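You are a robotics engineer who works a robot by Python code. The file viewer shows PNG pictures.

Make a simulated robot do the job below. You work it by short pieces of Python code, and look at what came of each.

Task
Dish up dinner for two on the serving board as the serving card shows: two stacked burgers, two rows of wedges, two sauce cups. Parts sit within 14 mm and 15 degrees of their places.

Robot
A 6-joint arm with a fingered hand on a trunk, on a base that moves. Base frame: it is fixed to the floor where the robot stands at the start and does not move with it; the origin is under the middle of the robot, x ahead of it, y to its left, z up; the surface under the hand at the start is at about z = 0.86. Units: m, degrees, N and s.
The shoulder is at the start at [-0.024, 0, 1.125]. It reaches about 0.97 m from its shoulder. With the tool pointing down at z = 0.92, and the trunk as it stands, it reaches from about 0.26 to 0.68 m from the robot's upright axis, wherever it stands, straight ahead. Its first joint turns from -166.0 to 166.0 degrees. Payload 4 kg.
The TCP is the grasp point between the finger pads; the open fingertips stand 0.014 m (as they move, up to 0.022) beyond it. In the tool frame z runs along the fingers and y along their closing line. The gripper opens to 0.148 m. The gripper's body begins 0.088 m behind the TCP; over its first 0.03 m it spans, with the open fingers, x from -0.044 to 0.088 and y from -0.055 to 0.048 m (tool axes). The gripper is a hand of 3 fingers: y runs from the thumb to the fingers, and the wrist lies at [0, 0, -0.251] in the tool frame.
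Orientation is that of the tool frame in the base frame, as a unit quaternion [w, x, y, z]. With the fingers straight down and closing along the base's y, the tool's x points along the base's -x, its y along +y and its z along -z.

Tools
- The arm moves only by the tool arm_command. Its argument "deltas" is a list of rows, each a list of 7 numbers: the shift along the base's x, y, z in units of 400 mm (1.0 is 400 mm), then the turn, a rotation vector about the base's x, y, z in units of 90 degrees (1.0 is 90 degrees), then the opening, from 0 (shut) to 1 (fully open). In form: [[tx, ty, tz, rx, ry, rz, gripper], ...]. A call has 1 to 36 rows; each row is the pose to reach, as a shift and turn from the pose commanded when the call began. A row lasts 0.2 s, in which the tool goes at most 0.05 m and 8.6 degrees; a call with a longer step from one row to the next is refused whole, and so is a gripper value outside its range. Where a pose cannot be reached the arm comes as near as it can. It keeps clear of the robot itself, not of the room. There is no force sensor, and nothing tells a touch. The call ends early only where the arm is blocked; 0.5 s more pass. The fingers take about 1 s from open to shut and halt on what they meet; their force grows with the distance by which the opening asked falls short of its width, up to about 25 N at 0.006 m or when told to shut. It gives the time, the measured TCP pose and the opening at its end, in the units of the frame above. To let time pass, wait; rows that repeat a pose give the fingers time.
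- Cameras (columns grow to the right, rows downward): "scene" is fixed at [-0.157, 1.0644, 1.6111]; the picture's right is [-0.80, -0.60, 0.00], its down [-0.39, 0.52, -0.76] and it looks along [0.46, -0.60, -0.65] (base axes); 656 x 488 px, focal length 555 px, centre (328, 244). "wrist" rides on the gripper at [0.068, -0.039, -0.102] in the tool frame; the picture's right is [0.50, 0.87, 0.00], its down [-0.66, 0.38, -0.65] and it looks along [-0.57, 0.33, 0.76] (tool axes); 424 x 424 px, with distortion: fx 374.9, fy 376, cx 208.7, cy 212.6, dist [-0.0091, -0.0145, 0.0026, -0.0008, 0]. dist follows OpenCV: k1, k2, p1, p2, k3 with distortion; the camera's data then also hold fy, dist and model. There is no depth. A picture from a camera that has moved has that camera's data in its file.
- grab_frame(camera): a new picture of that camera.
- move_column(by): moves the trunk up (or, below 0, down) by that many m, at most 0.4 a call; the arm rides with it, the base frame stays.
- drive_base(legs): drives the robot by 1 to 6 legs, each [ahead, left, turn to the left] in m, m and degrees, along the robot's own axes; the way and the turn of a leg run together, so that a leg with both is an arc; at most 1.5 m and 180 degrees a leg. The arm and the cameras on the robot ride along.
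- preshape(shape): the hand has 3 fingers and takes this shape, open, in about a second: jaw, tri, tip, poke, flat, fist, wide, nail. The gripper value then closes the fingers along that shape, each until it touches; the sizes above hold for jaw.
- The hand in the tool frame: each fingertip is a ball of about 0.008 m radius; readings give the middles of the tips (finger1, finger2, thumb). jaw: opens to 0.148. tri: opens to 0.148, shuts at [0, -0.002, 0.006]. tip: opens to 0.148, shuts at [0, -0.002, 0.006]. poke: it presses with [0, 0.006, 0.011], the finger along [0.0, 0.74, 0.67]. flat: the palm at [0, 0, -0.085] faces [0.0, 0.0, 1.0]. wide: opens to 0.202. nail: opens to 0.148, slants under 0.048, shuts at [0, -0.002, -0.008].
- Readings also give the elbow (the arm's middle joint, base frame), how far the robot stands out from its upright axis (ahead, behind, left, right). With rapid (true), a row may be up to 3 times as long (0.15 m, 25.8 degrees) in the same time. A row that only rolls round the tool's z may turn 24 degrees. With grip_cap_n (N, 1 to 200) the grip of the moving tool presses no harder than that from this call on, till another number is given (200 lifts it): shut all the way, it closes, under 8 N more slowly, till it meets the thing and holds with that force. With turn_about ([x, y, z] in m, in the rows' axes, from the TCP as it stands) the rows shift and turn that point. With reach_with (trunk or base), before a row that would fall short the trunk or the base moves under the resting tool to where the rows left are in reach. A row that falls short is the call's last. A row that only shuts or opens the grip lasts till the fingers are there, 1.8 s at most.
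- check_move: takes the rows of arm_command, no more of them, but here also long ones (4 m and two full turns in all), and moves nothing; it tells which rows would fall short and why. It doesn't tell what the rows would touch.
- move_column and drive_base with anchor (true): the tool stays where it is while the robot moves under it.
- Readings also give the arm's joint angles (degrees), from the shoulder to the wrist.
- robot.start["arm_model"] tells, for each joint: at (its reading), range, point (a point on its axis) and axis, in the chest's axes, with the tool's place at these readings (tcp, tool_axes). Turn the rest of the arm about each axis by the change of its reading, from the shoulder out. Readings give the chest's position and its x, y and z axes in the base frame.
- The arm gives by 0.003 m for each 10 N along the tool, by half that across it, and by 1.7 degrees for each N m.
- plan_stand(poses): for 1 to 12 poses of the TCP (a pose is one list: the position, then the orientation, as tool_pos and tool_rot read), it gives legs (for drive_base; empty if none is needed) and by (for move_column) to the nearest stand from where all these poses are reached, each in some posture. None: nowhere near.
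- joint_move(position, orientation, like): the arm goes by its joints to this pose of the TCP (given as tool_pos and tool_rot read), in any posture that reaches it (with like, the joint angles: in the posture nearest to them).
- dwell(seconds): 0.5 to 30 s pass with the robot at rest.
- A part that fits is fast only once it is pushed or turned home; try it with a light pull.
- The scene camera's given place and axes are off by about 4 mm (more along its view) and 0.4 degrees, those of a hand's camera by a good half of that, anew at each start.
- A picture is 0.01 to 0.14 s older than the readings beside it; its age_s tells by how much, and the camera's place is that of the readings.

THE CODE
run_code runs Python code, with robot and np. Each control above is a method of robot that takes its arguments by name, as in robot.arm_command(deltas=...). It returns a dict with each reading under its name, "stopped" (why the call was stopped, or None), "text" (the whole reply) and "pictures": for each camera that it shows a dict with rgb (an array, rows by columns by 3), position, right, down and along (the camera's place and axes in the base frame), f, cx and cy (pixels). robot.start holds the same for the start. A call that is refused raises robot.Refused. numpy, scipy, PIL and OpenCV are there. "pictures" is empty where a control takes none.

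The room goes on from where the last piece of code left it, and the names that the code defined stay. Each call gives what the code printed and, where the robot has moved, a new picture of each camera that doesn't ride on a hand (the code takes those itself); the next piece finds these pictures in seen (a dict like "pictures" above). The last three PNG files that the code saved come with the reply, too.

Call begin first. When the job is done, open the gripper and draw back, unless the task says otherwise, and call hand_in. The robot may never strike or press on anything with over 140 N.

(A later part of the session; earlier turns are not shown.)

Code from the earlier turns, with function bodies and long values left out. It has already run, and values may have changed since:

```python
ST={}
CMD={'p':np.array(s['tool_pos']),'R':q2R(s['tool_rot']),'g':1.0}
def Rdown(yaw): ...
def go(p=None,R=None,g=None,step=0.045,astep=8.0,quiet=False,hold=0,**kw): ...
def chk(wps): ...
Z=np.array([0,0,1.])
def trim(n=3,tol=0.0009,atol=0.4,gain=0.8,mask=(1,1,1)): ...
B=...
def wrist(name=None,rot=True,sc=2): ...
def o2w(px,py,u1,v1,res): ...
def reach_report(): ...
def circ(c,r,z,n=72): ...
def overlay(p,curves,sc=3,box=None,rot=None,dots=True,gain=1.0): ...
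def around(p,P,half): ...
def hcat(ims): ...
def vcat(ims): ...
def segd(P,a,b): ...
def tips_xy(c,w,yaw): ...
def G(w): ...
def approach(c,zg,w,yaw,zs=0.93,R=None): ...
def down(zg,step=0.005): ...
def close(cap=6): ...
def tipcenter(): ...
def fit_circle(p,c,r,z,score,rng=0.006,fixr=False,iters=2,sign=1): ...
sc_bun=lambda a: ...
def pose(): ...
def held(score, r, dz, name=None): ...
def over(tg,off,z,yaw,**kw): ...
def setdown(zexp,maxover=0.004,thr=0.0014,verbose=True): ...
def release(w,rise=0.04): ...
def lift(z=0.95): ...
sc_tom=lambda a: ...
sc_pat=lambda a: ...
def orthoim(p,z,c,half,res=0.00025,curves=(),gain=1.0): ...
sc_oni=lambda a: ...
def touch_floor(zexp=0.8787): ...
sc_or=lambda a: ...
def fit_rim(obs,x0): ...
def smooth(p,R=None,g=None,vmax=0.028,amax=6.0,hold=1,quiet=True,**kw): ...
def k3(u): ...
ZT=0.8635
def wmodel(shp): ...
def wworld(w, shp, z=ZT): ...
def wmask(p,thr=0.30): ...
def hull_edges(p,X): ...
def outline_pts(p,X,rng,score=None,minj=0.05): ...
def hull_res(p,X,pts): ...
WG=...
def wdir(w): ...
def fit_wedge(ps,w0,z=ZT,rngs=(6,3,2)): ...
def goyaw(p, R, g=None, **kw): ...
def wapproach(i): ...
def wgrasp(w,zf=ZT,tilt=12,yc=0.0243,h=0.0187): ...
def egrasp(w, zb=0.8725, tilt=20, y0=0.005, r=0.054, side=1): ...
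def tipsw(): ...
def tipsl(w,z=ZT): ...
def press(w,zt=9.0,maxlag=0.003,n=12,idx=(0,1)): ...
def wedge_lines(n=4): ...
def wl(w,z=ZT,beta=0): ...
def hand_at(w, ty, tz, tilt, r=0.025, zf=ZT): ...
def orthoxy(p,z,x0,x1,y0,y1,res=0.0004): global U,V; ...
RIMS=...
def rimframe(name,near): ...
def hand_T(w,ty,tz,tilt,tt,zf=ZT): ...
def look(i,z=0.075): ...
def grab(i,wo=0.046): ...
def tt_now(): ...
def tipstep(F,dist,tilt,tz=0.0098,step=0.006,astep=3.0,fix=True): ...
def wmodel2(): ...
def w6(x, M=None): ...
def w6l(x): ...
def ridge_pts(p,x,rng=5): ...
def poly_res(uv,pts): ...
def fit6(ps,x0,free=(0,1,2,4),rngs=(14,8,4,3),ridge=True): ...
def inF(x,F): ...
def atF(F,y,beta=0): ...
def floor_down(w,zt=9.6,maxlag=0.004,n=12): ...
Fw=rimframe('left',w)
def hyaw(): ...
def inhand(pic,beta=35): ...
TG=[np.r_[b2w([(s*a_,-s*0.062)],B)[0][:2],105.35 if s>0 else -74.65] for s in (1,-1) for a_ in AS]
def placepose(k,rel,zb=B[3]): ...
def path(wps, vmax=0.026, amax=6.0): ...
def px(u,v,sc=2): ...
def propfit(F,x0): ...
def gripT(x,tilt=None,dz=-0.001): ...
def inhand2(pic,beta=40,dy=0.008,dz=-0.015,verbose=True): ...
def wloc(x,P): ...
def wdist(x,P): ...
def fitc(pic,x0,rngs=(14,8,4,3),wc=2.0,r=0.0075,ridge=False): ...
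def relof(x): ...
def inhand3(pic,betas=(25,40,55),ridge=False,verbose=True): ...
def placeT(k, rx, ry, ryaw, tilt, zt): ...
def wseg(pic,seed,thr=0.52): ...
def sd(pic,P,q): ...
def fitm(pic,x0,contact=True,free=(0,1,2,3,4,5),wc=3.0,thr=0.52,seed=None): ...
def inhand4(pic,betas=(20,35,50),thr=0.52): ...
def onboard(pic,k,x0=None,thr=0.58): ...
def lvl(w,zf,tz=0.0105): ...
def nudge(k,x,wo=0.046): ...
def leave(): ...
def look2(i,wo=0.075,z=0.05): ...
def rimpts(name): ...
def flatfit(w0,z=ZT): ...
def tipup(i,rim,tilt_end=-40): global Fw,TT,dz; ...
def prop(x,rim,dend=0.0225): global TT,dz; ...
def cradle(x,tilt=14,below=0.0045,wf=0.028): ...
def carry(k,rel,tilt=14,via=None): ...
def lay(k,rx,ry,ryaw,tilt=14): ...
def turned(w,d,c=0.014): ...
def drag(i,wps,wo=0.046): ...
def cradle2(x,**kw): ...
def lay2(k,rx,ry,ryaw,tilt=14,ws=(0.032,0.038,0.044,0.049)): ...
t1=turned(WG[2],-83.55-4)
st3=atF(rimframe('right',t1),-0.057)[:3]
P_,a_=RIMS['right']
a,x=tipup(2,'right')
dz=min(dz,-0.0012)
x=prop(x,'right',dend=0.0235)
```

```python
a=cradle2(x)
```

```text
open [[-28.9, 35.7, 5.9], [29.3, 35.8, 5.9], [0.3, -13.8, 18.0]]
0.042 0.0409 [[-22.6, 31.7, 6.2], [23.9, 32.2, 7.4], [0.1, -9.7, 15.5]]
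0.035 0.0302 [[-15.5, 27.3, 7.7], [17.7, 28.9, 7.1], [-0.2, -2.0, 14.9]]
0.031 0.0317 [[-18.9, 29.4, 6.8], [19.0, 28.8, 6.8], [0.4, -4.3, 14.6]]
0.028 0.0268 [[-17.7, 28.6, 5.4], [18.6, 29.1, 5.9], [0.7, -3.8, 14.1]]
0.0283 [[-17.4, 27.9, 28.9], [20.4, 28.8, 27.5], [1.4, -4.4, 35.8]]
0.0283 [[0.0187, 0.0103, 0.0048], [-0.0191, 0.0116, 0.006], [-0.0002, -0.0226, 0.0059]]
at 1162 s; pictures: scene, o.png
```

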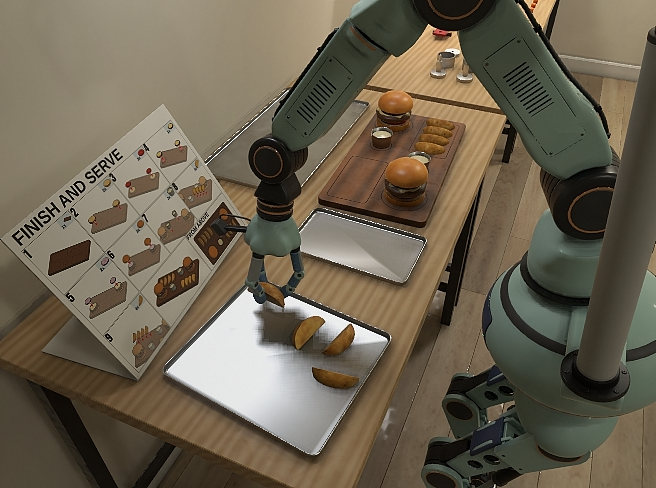

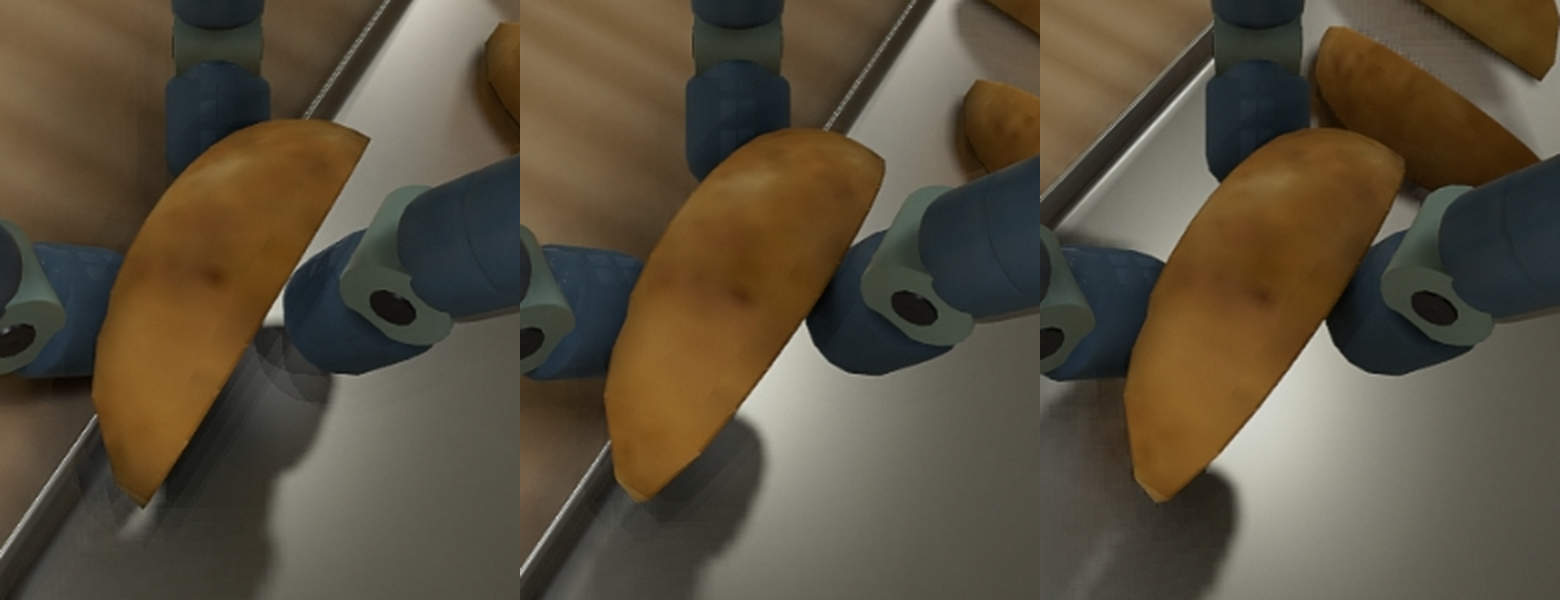

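```python
def carry2(k,rx=0.0,ry=-0.0135,ryaw=1.0,tilt=14):
    p,R=placeT(k,rx,ry,ryaw,tilt,0.038)
    wp=[(CMD['p']*[1,1,0]+Z*0.935,CMD['R']),([0.35,0.45,0.94],R),([0.405,0.30,0.985],R),(p*[1,1,0]+Z*0.985,R),(p,R)]
    c=chk(wp); print(c); assert 'every' in c
    path(wp,vmax=0.022); trim(); print(ST['grip_width'],ST['joint angles'],tipsl(TG[k],B[3]))
    a=wrist(); overlay(a,w6l(np.r_[TG[k],B[3],0,0])[1:],sc=2).save('c.png'); return a
a=carry2(4)
a=lay2(4,0.0,-0.0135,1.0)
x,q=onboard(a,4,thr=0.5)
```

```text
every row is in reach
0.0284 [38.4, 40.1, 0.0, 85.1, 18.2, 59.3, 39.6] [[-21.8, 25.6, 28.8], [17.7, 24.7, 28.6], [-1.8, -8.0, 37.0]]
[[-20.7, 23.3, 9.7], [17.1, 22.8, 9.0], [-2.5, -9.9, 17.4]]
0.032 0.031 [[-21.3, 23.0, 9.8], [18.0, 22.1, 9.4], [-2.4, -11.7, 18.4]]
0.038 0.0392 [[-26.1, 26.2, 10.6], [23.9, 24.7, 10.6], [-1.7, -14.9, 20.6]]
0.044 0.0451 [[-27.5, 26.3, 10.4], [26.2, 25.7, 10.4], [-1.3, -18.1, 21.1]]
0.049 0.0503 [[-31.0, 28.8, 9.5], [27.4, 27.5, 9.5], [-1.4, -20.2, 22.5]]
[[-31.5, 32.1, 9.6], [28.7, 30.8, 9.9], [-1.4, -16.7, 22.3]]
wedge 4 dx 0.4 dy 0.4 yaw 1.1 err 0.86
at 1177 s; pictures: scene, c.png, o.png, p.png
```

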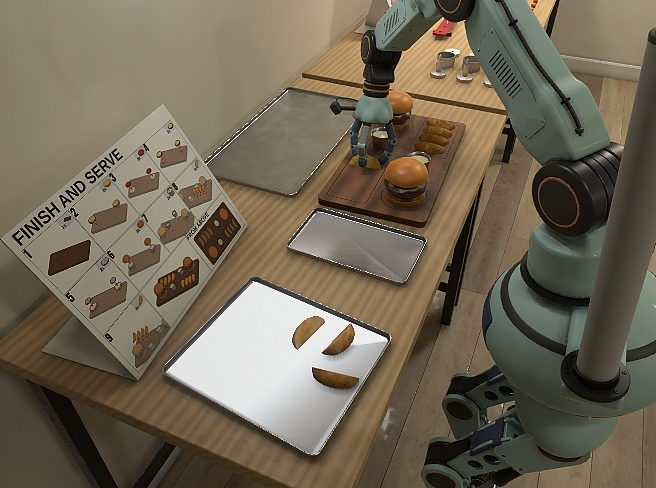

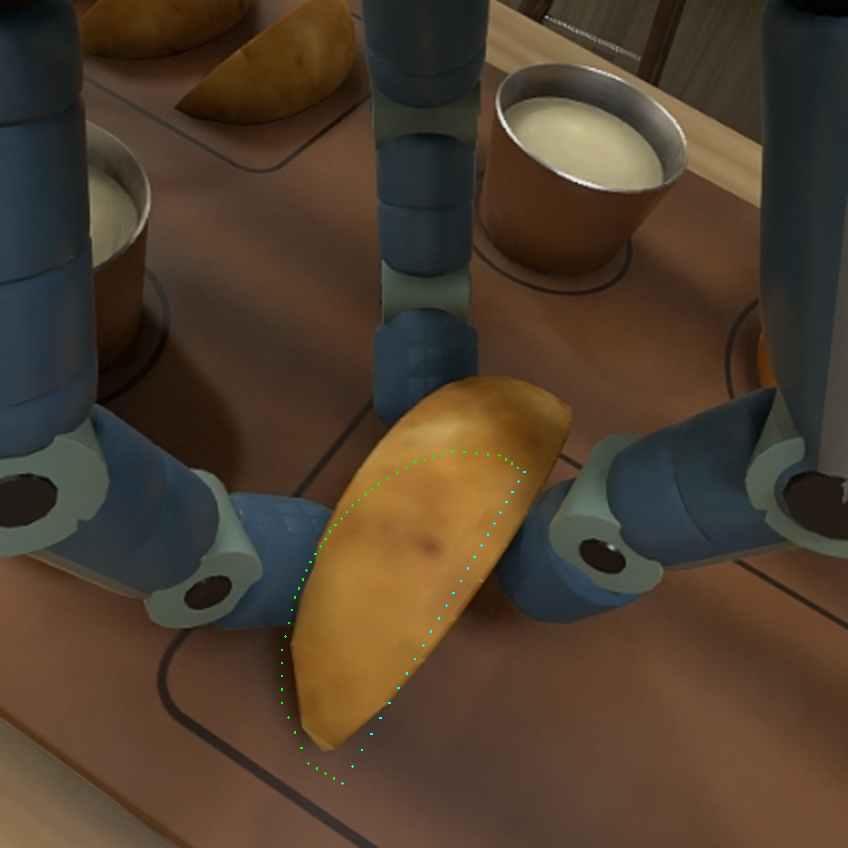

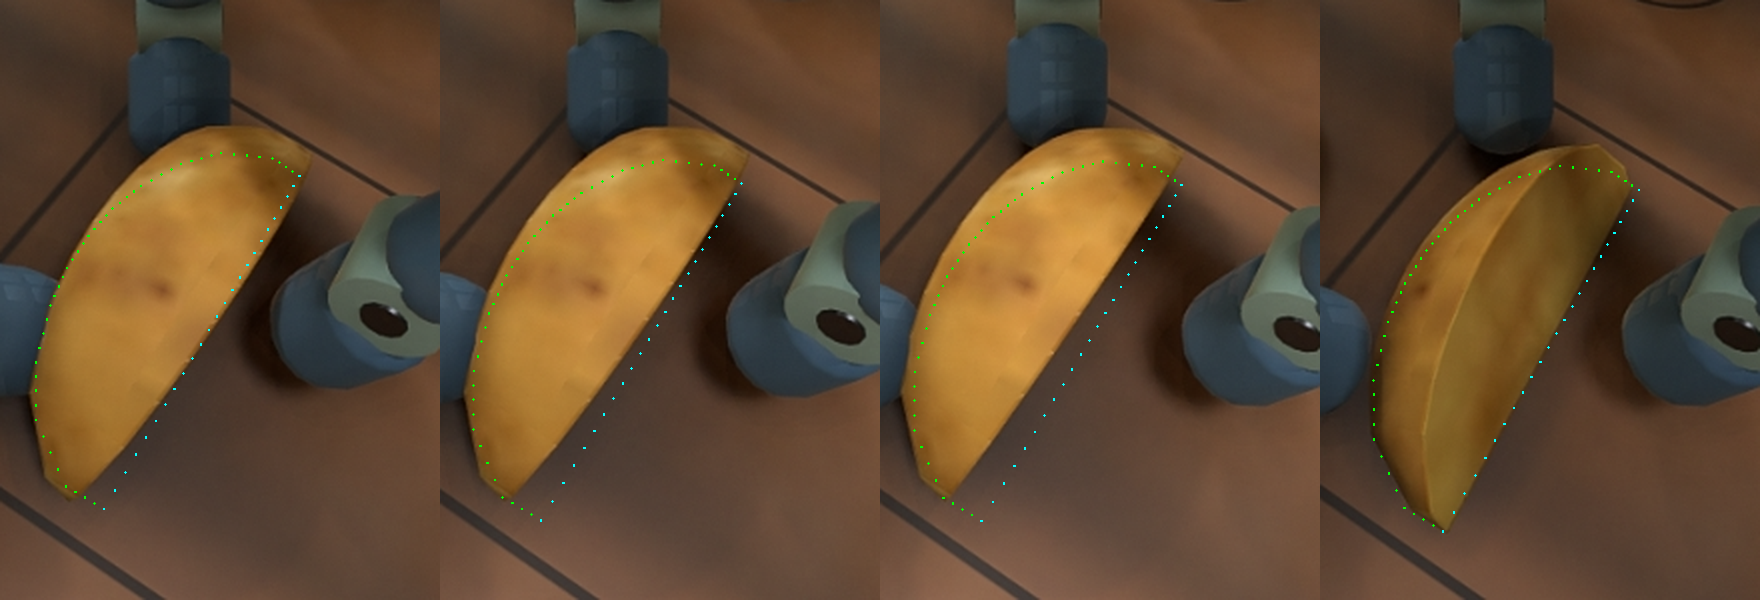

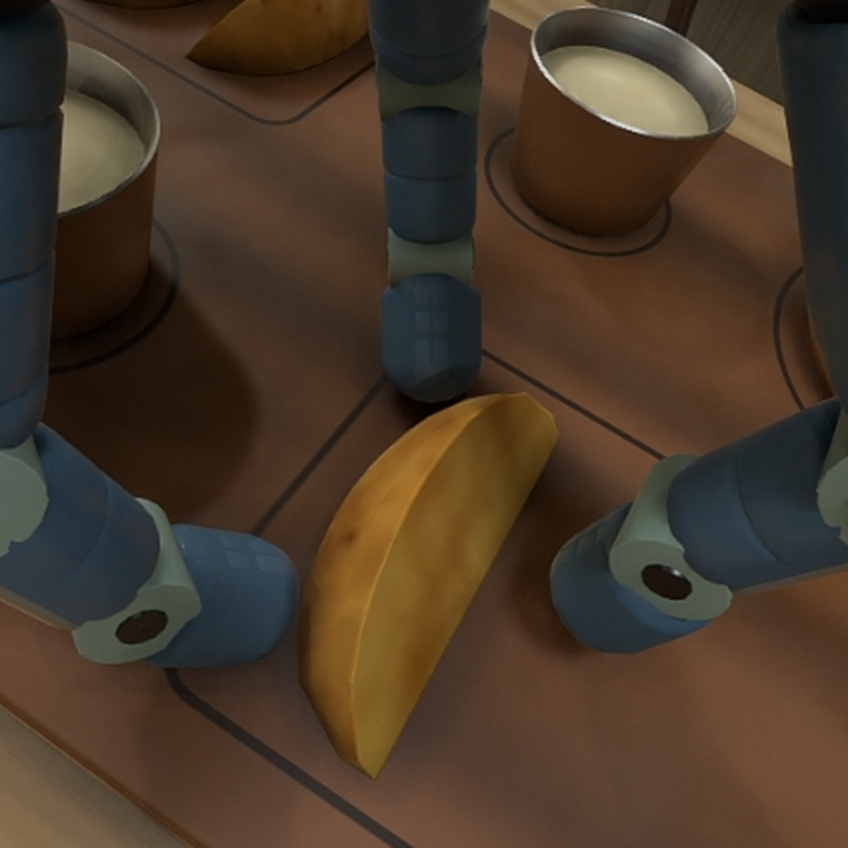

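```python
leave()
a=look2(4); overlay(a,w6l(np.r_[WG[4],ZT,0,0])+[rimpts('right')+rimpts('far')],sc=2).save('p.png')
t0=np.array([0.305,0.592,WG[4][2]]); t1=turned(t0,-83.55-4); st3=atF(rimframe('right',t1),-0.056)[:3]; st3[2]-=4; print(t1,st3)
a=drag(4,[t0,t1,st3])
assert abs(WG[4][2]+83.55)<10
a,x=tipup(4,'right')
overlay(a,w6l(x)+[rimpts('right')],sc=2).save('c.png')
assert x[4]>16 and ST['grip_width']>0.026
dz=min(dz,-0.0012)
x=prop(x,'right',dend=0.022)
```

```text
wedge [0.2416 0.5866 0.2535] -> [0.242  0.5863 0.3149] 0.16 46
[  0.3184   0.6061 -87.55  ] [  0.3205   0.5879 -87.55  ]
held 0.0297 [[-16.3, 30.9, 11.6], [15.6, 30.4, 10.9], [-0.4, -1.5, 10.6]]
dragged 0.0284 [[-15.7, 28.5, 13.6], [16.6, 28.3, 12.0], [0.7, -2.9, 11.6]]
dragged 0.0298 [[-15.9, 27.8, 10.9], [16.4, 28.6, 10.0], [0.3, -3.4, 11.2]]
dragged 0.0302 [[-17.7, 27.3, 13.2], [15.4, 27.0, 11.8], [-1.5, -4.6, 12.2]]
now [  0.3222   0.5908 -84.7656] 0.49 56
from rim 0.0587299631945938 yaw -1.2155878883136353
floor 4 0.0042 [[-25.5, 32.7, 11.3], [24.9, 34.3, 10.9], [0.2, -10.7, 10.9]]
squeezed 0.0304 [[-16.7, 28.2, 10.1], [17.7, 28.0, 9.3], [0.2, -3.6, 10.5]]
dz -0.002199999999999971 thumb 0.05992969313325031
step 0.05992969313325031 -8 0.0296 [[-17.7, -30.3, 12.9], [16.0, -30.6, 13.3], [-1.1, -61.5, 9.3]]
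step 0.05892969313325031 -16 0.03 [[-17.5, -30.8, 18.3], [16.2, -31.1, 18.5], [-0.4, -61.1, 9.6]]
step 0.05692969313325031 -24 0.03 [[-17.5, -29.3, 22.0], [16.7, -31.1, 22.3], [-0.4, -58.1, 9.6]]
tipped x 0.1 y -50.9 yaw 4.6 z 0.0 beta 25.2 roll 0.0 0.58 62
step 0.044 -28 0.0302 [[-17.5, -20.1, 24.1], [15.8, -20.2, 24.7], [-1.4, -48.0, 8.4]]
step 0.035 -34 0.0303 [[-17.3, -13.0, 26.0], [16.4, -13.2, 26.5], [-0.0, -38.4, 8.5]]
step 0.029 -37 0.0309 [[-17.7, -7.5, 27.6], [16.6, -7.2, 27.7], [0.1, -31.5, 8.5]]
step 0.022 -38 0.0309 [[-18.2, -0.9, 29.4], [16.1, -0.7, 29.4], [-0.3, -24.5, 9.7]]
step 0.032 -5 0.0526 [[-29.1, 20.1, 21.3], [29.2, 19.9, 22.3], [-0.1, -31.5, 18.0]]
prop x -5.1 y -20.6 yaw 0.4 z 4.8 beta 28.7 roll 0.0 0.46 134
at 1219 s; pictures: scene, d.png, c.png, o.png
```

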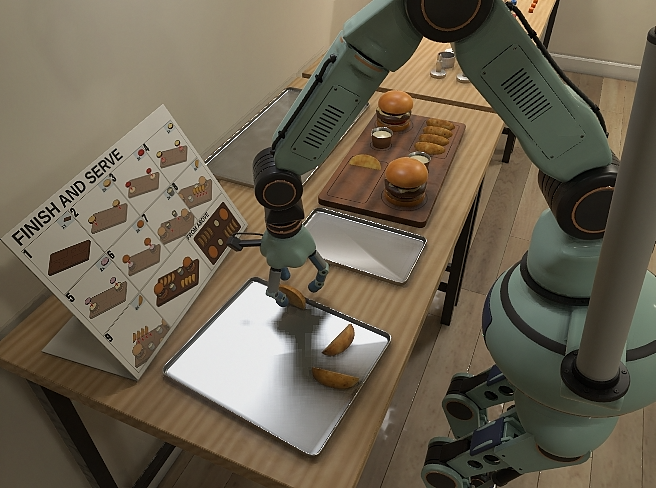

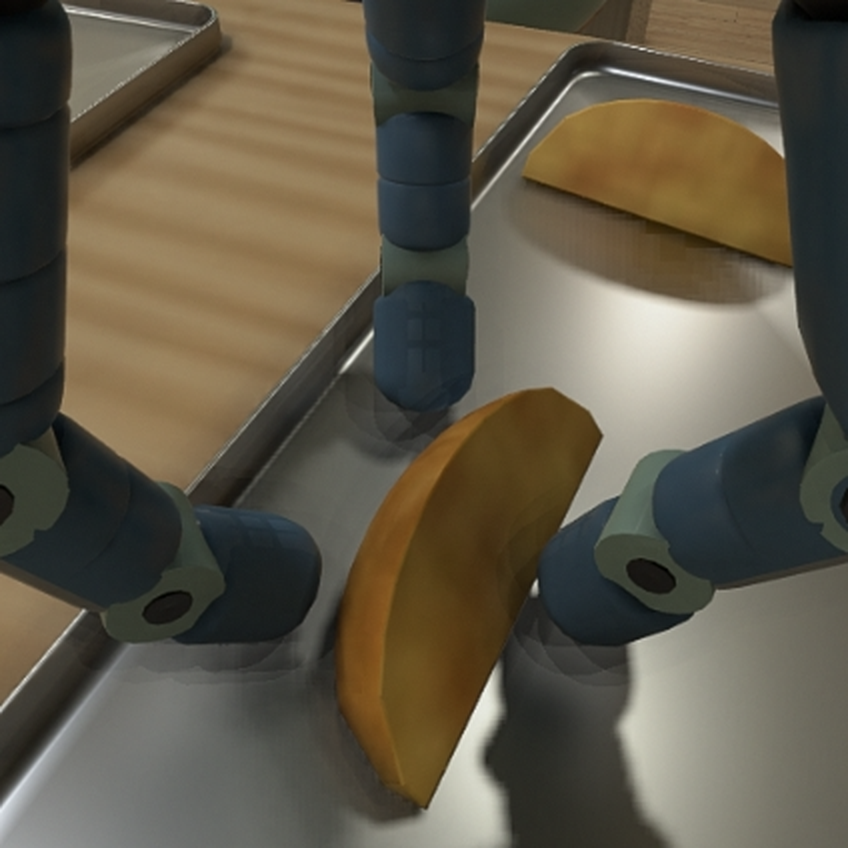

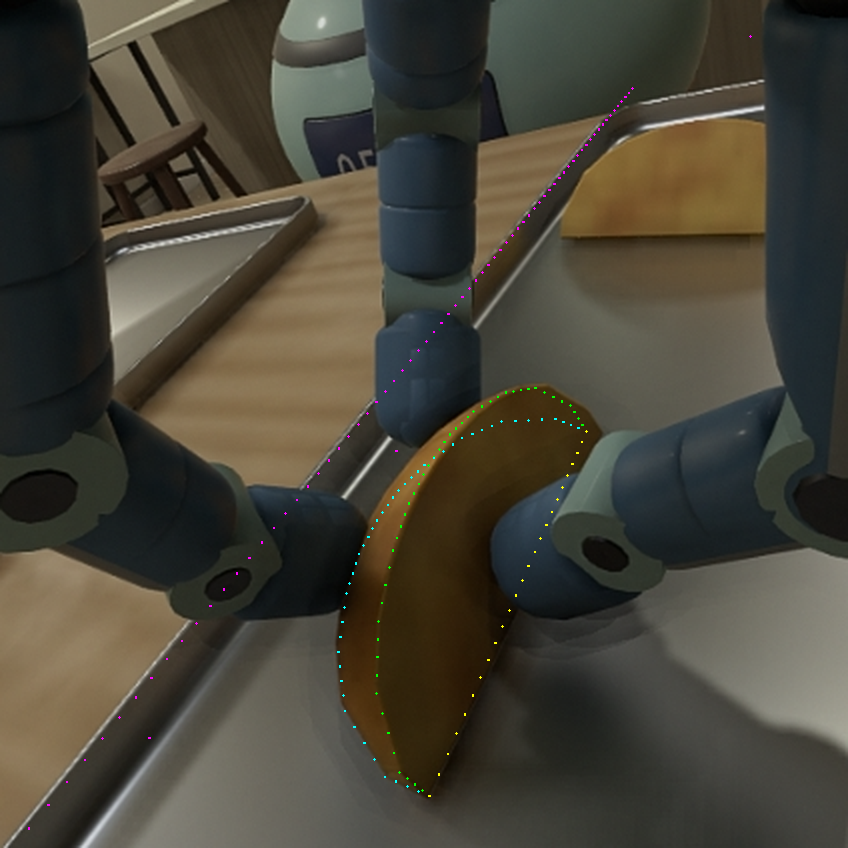

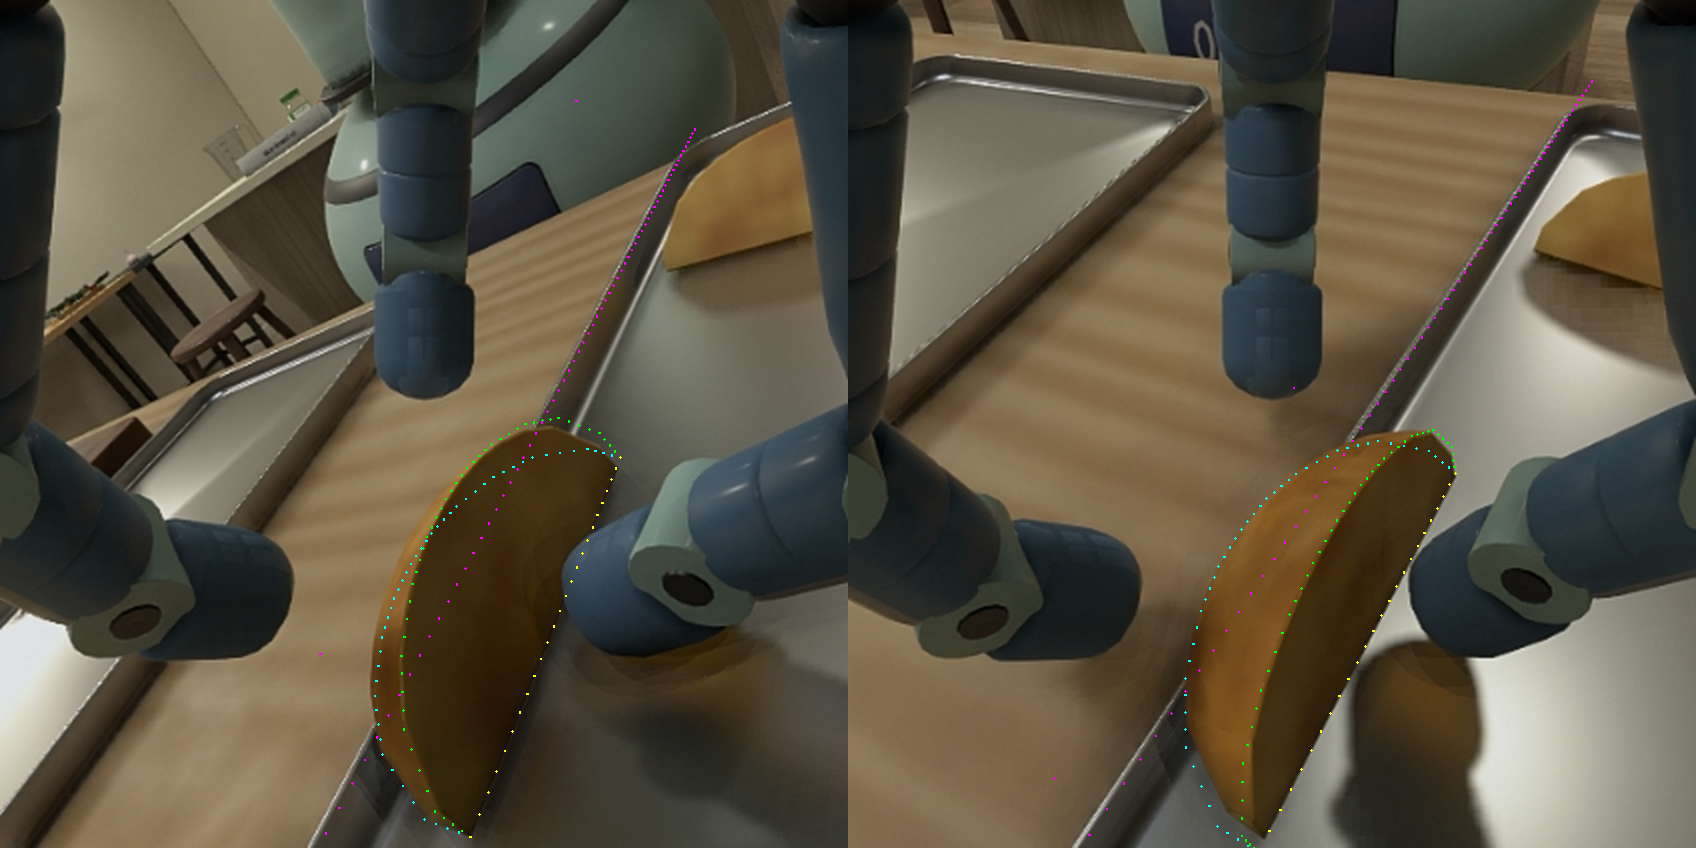

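```python
P_,a_=RIMS['right']; RIMS['right']=(np.array(P_)+wdir([0,0,a_])[1][:2]*0.0012,a_); Fw=rimframe('right',Fw)
x[:2]+=wdir(Fw)[0][:2]*0.002
a=cradle2(x)
```

```text
open [[-28.9, 33.9, 6.3], [30.2, 35.2, 5.7], [0.7, -14.6, 18.9]]
0.042 0.0395 [[-21.9, 32.4, 7.2], [23.1, 32.9, 7.4], [0.4, -7.1, 15.8]]
0.035 0.0362 [[-20.8, 31.8, 6.7], [23.2, 32.7, 6.1], [0.6, -5.0, 16.4]]
0.031 0.0269 [[-13.4, 27.9, 10.3], [13.9, 28.0, 9.7], [0.6, 0.8, 14.6]]
0.028 0.0282 [[-17.4, 28.9, 7.4], [18.7, 30.5, 5.9], [0.7, -0.8, 14.0]]
0.0278 [[-20.5, 31.6, 28.7], [17.2, 31.0, 28.7], [-1.2, -2.1, 35.6]]
0.0278 [[0.0194, 0.0116, 0.0056], [-0.0183, 0.011, 0.0058], [0.0001, -0.0228, 0.0073]]
at 1229 s; pictures: scene, o.png
```

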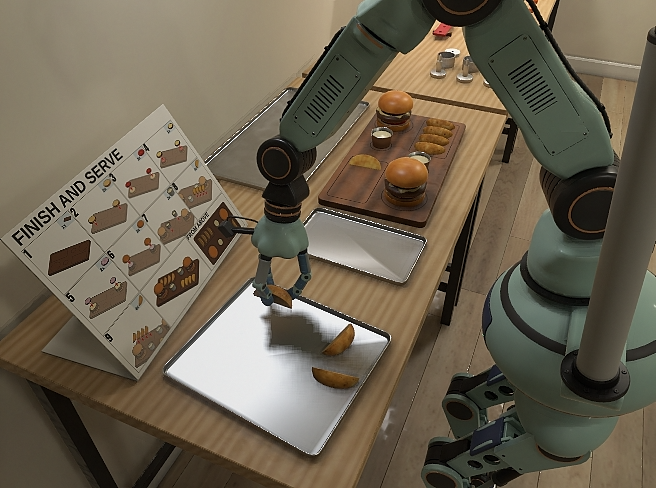

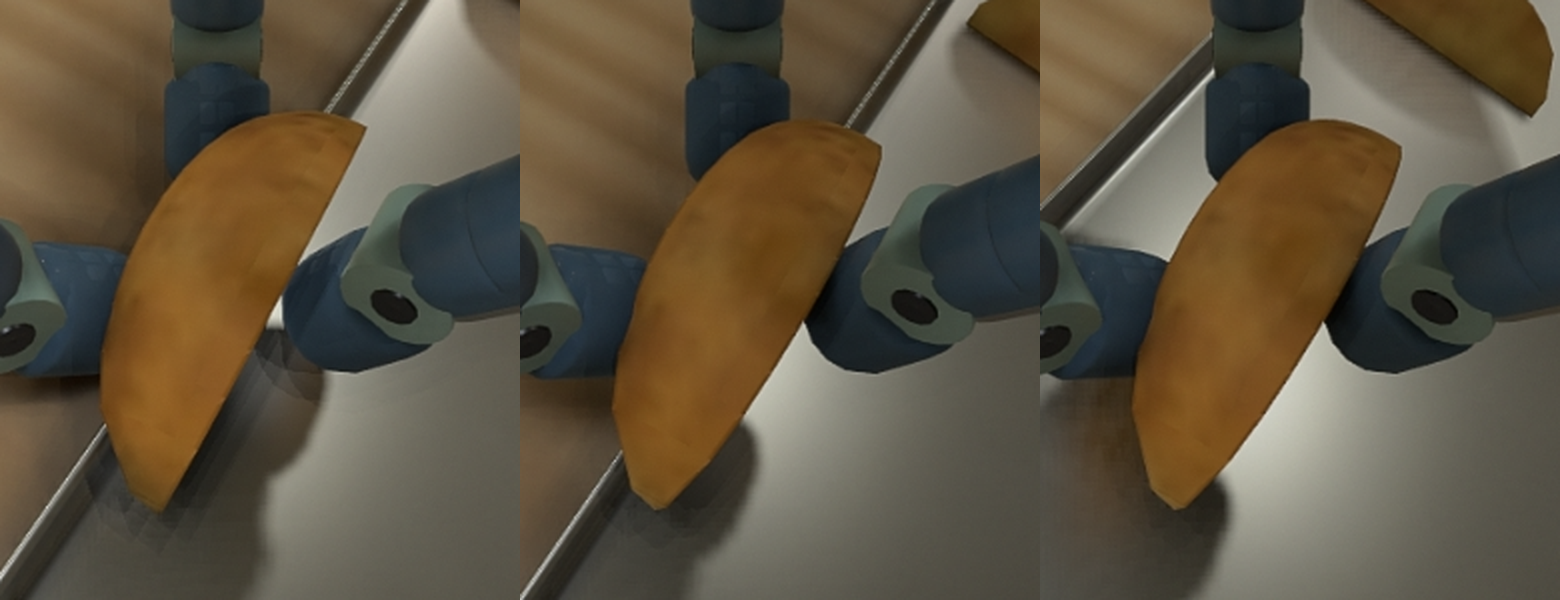

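```python
a=carry2(5,ryaw=2.5)
a=lay2(5,0.0,-0.0135,2.5)
x,q=onboard(a,5,thr=0.5)
```

```text
every row is in reach
0.0278 [35.2, 35.9, 0.0, 92.8, 19.8, 54.6, 42.0] [[-19.4, 24.0, 29.6], [18.2, 21.9, 29.3], [-1.4, -10.5, 36.2]]
[[-17.5, 25.4, 10.6], [20.3, 22.7, 10.0], [0.5, -9.2, 17.2]]
0.032 0.0339 [[-19.9, 25.4, 10.8], [21.2, 24.2, 10.2], [0.2, -11.5, 18.2]]
0.038 0.0398 [[-22.4, 26.8, 10.4], [25.3, 24.6, 10.5], [0.4, -12.9, 20.0]]
0.044 0.0464 [[-24.6, 28.4, 10.0], [29.9, 27.3, 9.5], [1.0, -15.9, 20.1]]
0.049 0.0492 [[-25.9, 30.4, 10.9], [29.9, 27.2, 9.8], [0.1, -19.2, 21.1]]
[[-28.9, 36.9, 9.2], [32.8, 32.1, 8.7], [0.1, -14.2, 21.0]]
wedge 5 dx 0.2 dy 1.2 yaw -1.8 err 0.84
at 1245 s; pictures: scene, c.png, o.png, p.png
```

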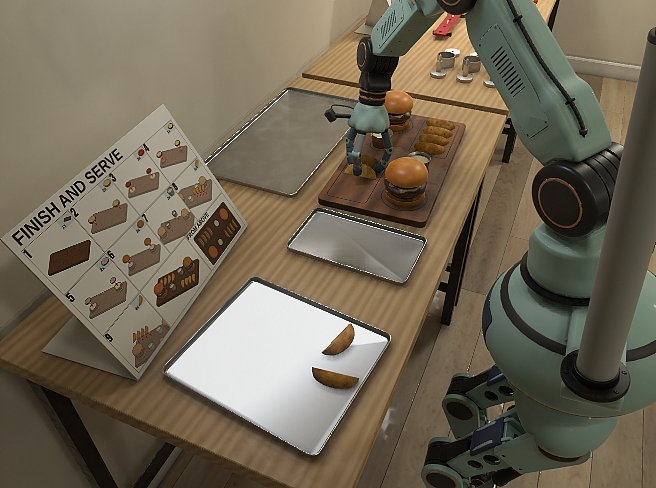

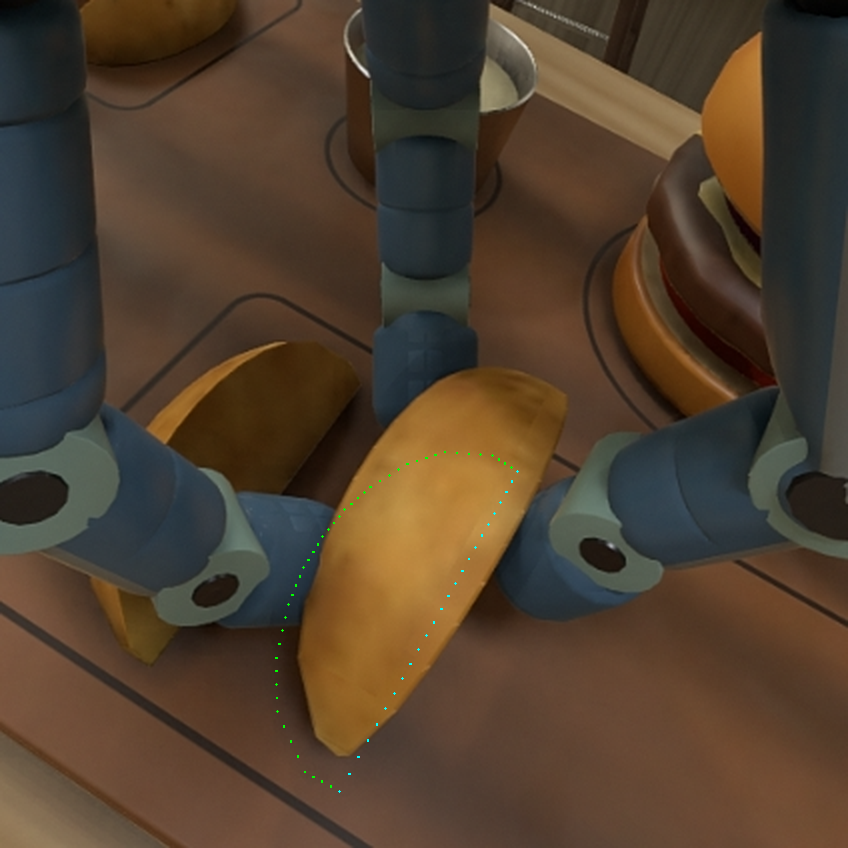

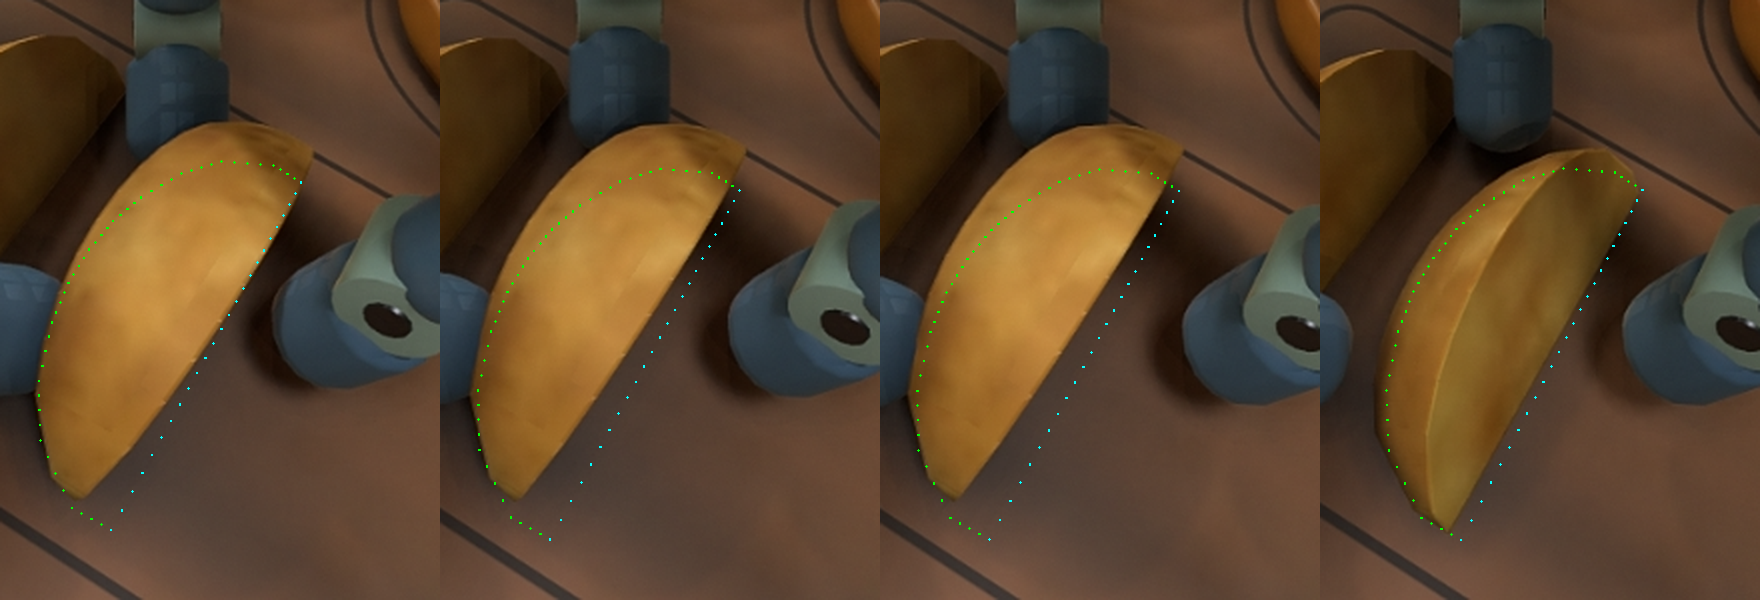

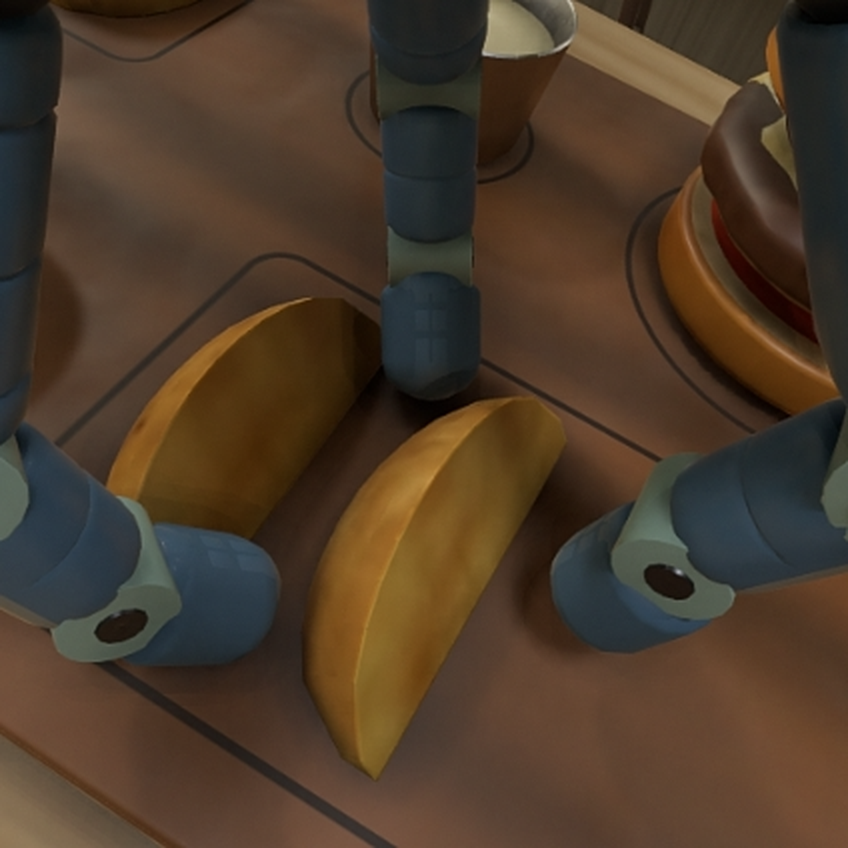

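```python
leave()
goyaw([0.30,0.45,1.05],Rdown(-70),G(0.06))
a=look2(6); overlay(a,w6l(np.r_[WG[6],ZT,0,0])+[rimpts('right')+rimpts('near')],sc=2).save('p.png')
t0=np.array([0.174,0.668,100.]); t1=turned(t0,50); t2=turned(t0,-2)
a=drag(6,[t0,t1,t2])
overlay(a,w6l(np.r_[WG[6],ZT,0,0]),sc=2).save('c.png')
t0=np.array([0.290,0.660,-10.]); t1=turned(t0,-87.55); st3=atF(rimframe('right',[0.315,0.55]),-0.055)[:3]; st3[2]-=4; print(t1,st3)
a=drag(6,[t0,t1,st3])
```

```text
wedge [  0.162    0.6235 110.4786] -> [  0.1637   0.6248 110.8898] 0.26 57
held 0.0278 [[-14.8, 30.8, 13.8], [15.9, 32.1, 12.2], [-0.1, -0.5, 13.1]]
dragged 0.0289 [[-14.2, 29.0, 13.6], [16.1, 29.3, 13.7], [-0.6, -2.0, 13.6]]
dragged 0.0289 [[-15.8, 28.8, 12.1], [14.4, 31.3, 12.2], [-1.0, -1.0, 11.9]]
dragged 0.0281 [[-14.5, 27.5, 11.4], [14.6, 30.9, 11.2], [0.3, -1.7, 10.8]]
now [0.1535 0.6833 7.7776] 0.49 40
[  0.3032   0.6716 -87.55  ] [  0.3111   0.5846 -87.55  ]
held 0.0296 [[-14.4, 30.9, 10.4], [18.9, 30.3, 11.1], [1.6, -1.6, 12.0]]
dragged 0.0288 [[-14.9, 27.3, 13.2], [16.8, 26.9, 13.7], [-0.3, -2.3, 13.0]]
dragged 0.028 [[-15.4, 28.6, 12.9], [17.5, 30.9, 13.4], [1.7, 0.3, 12.8]]
dragged 0.0286 [[-14.3, 28.0, 13.0], [17.5, 29.9, 14.0], [0.8, -0.5, 12.7]]
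now [  0.3121   0.5845 -83.0427] 0.73 52
at 1290 s; pictures: scene, p.png, c.png, d.png
```

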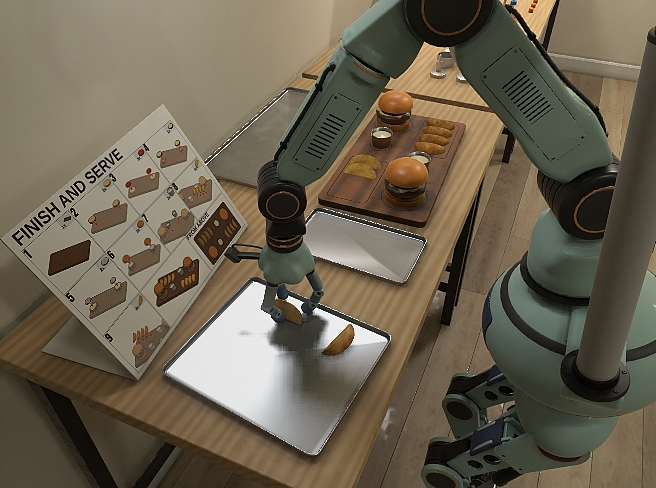

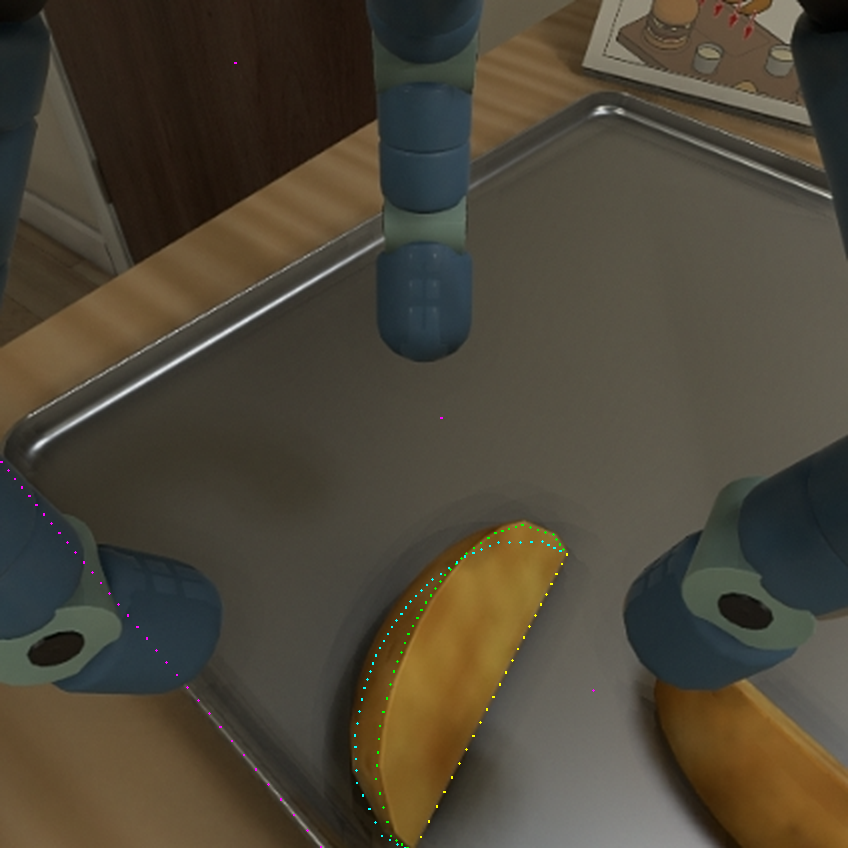

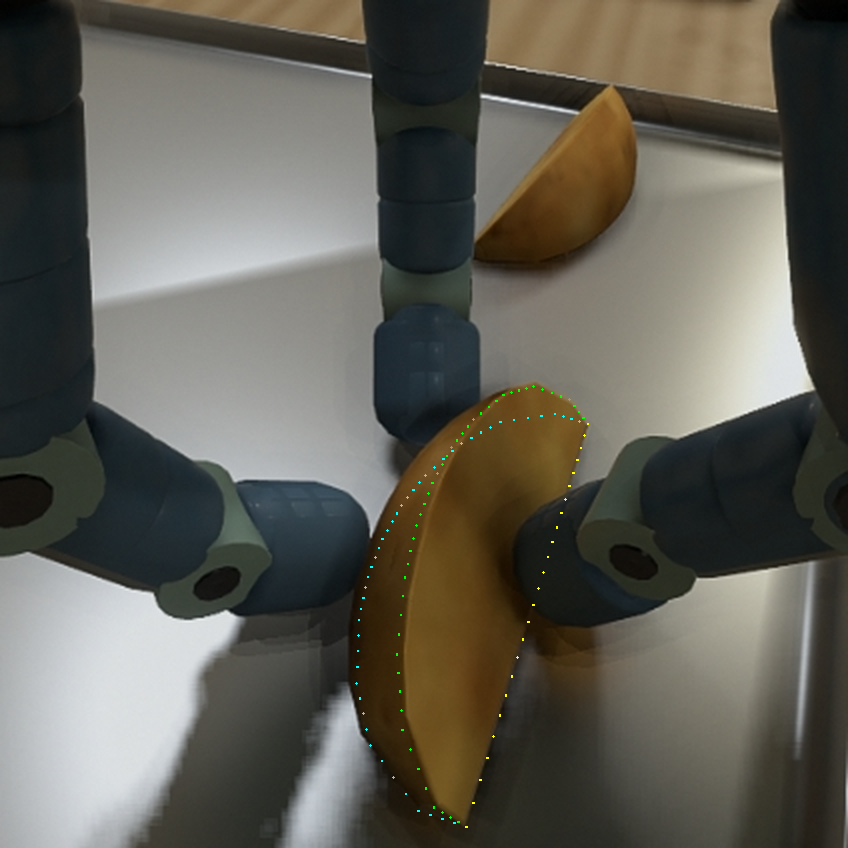

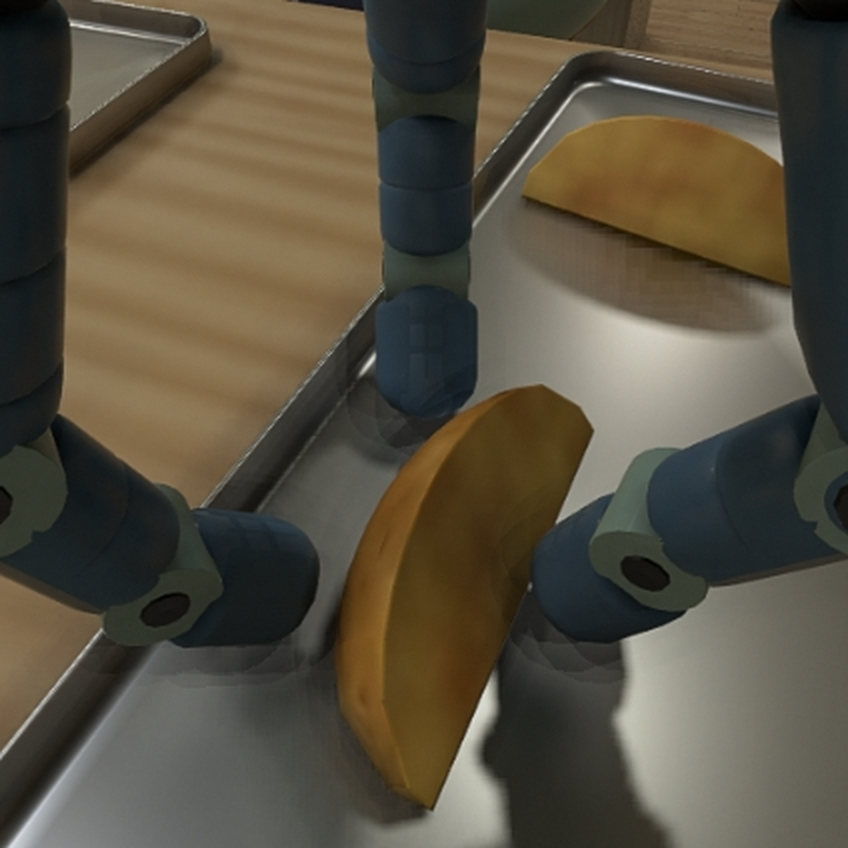

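```python
a,x=tipup(6,'right')
overlay(a,w6l(x)+[rimpts('right')],sc=2).save('c.png')
assert x[4]>16 and ST['grip_width']>0.026
dz=min(dz,-0.0012)
x=prop(x,'right',dend=0.022)
```

```text
from rim 0.054801011693392784 yaw 0.5072672899953972
floor 5 0.0042 [[-26.3, 34.2, 10.2], [24.2, 34.5, 9.7], [-1.3, -10.4, 10.0]]
squeezed 0.0346 [[-16.8, 28.3, 9.0], [16.4, 27.7, 9.3], [0.0, -5.5, 10.5]]
dz -0.003199999999999972 thumb 0.0581008823603307
step 0.0581008823603307 -8 0.0347 [[-17.4, -29.1, 14.4], [18.1, -27.6, 14.7], [0.6, -60.9, 10.9]]
step 0.0571008823603307 -16 0.0347 [[-16.7, -27.9, 18.6], [17.2, -27.5, 19.0], [-0.5, -58.8, 10.5]]
step 0.0551008823603307 -24 0.0334 [[-17.0, -29.0, 23.2], [16.9, -28.6, 23.8], [-0.6, -58.5, 10.8]]
tipped x 2.0 y -49.3 yaw 0.3 z 0.0 beta 28.7 roll 0.0 0.46 56
step 0.044 -28 0.0331 [[-16.8, -18.4, 25.1], [17.1, -18.0, 25.6], [-0.0, -45.0, 9.0]]
step 0.035 -34 0.0325 [[-15.8, -10.1, 27.4], [18.1, -9.8, 27.8], [0.9, -34.8, 8.4]]
step 0.029 -37 0.0322 [[-16.5, -6.8, 27.6], [17.4, -6.4, 28.1], [0.3, -30.4, 7.4]]
step 0.022 -38 0.0325 [[-16.1, 2.3, 28.3], [17.8, 2.5, 28.8], [0.7, -21.3, 7.9]]
step 0.032 -5 0.0521 [[-29.1, 17.0, 21.1], [29.8, 15.6, 20.6], [0.4, -33.9, 16.6]]
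prop x 1.8 y -17.4 yaw 0.1 z 1.0 beta 30.0 roll 0.0 0.35 117
at 1309 s; pictures: scene, c.png, o.png
```

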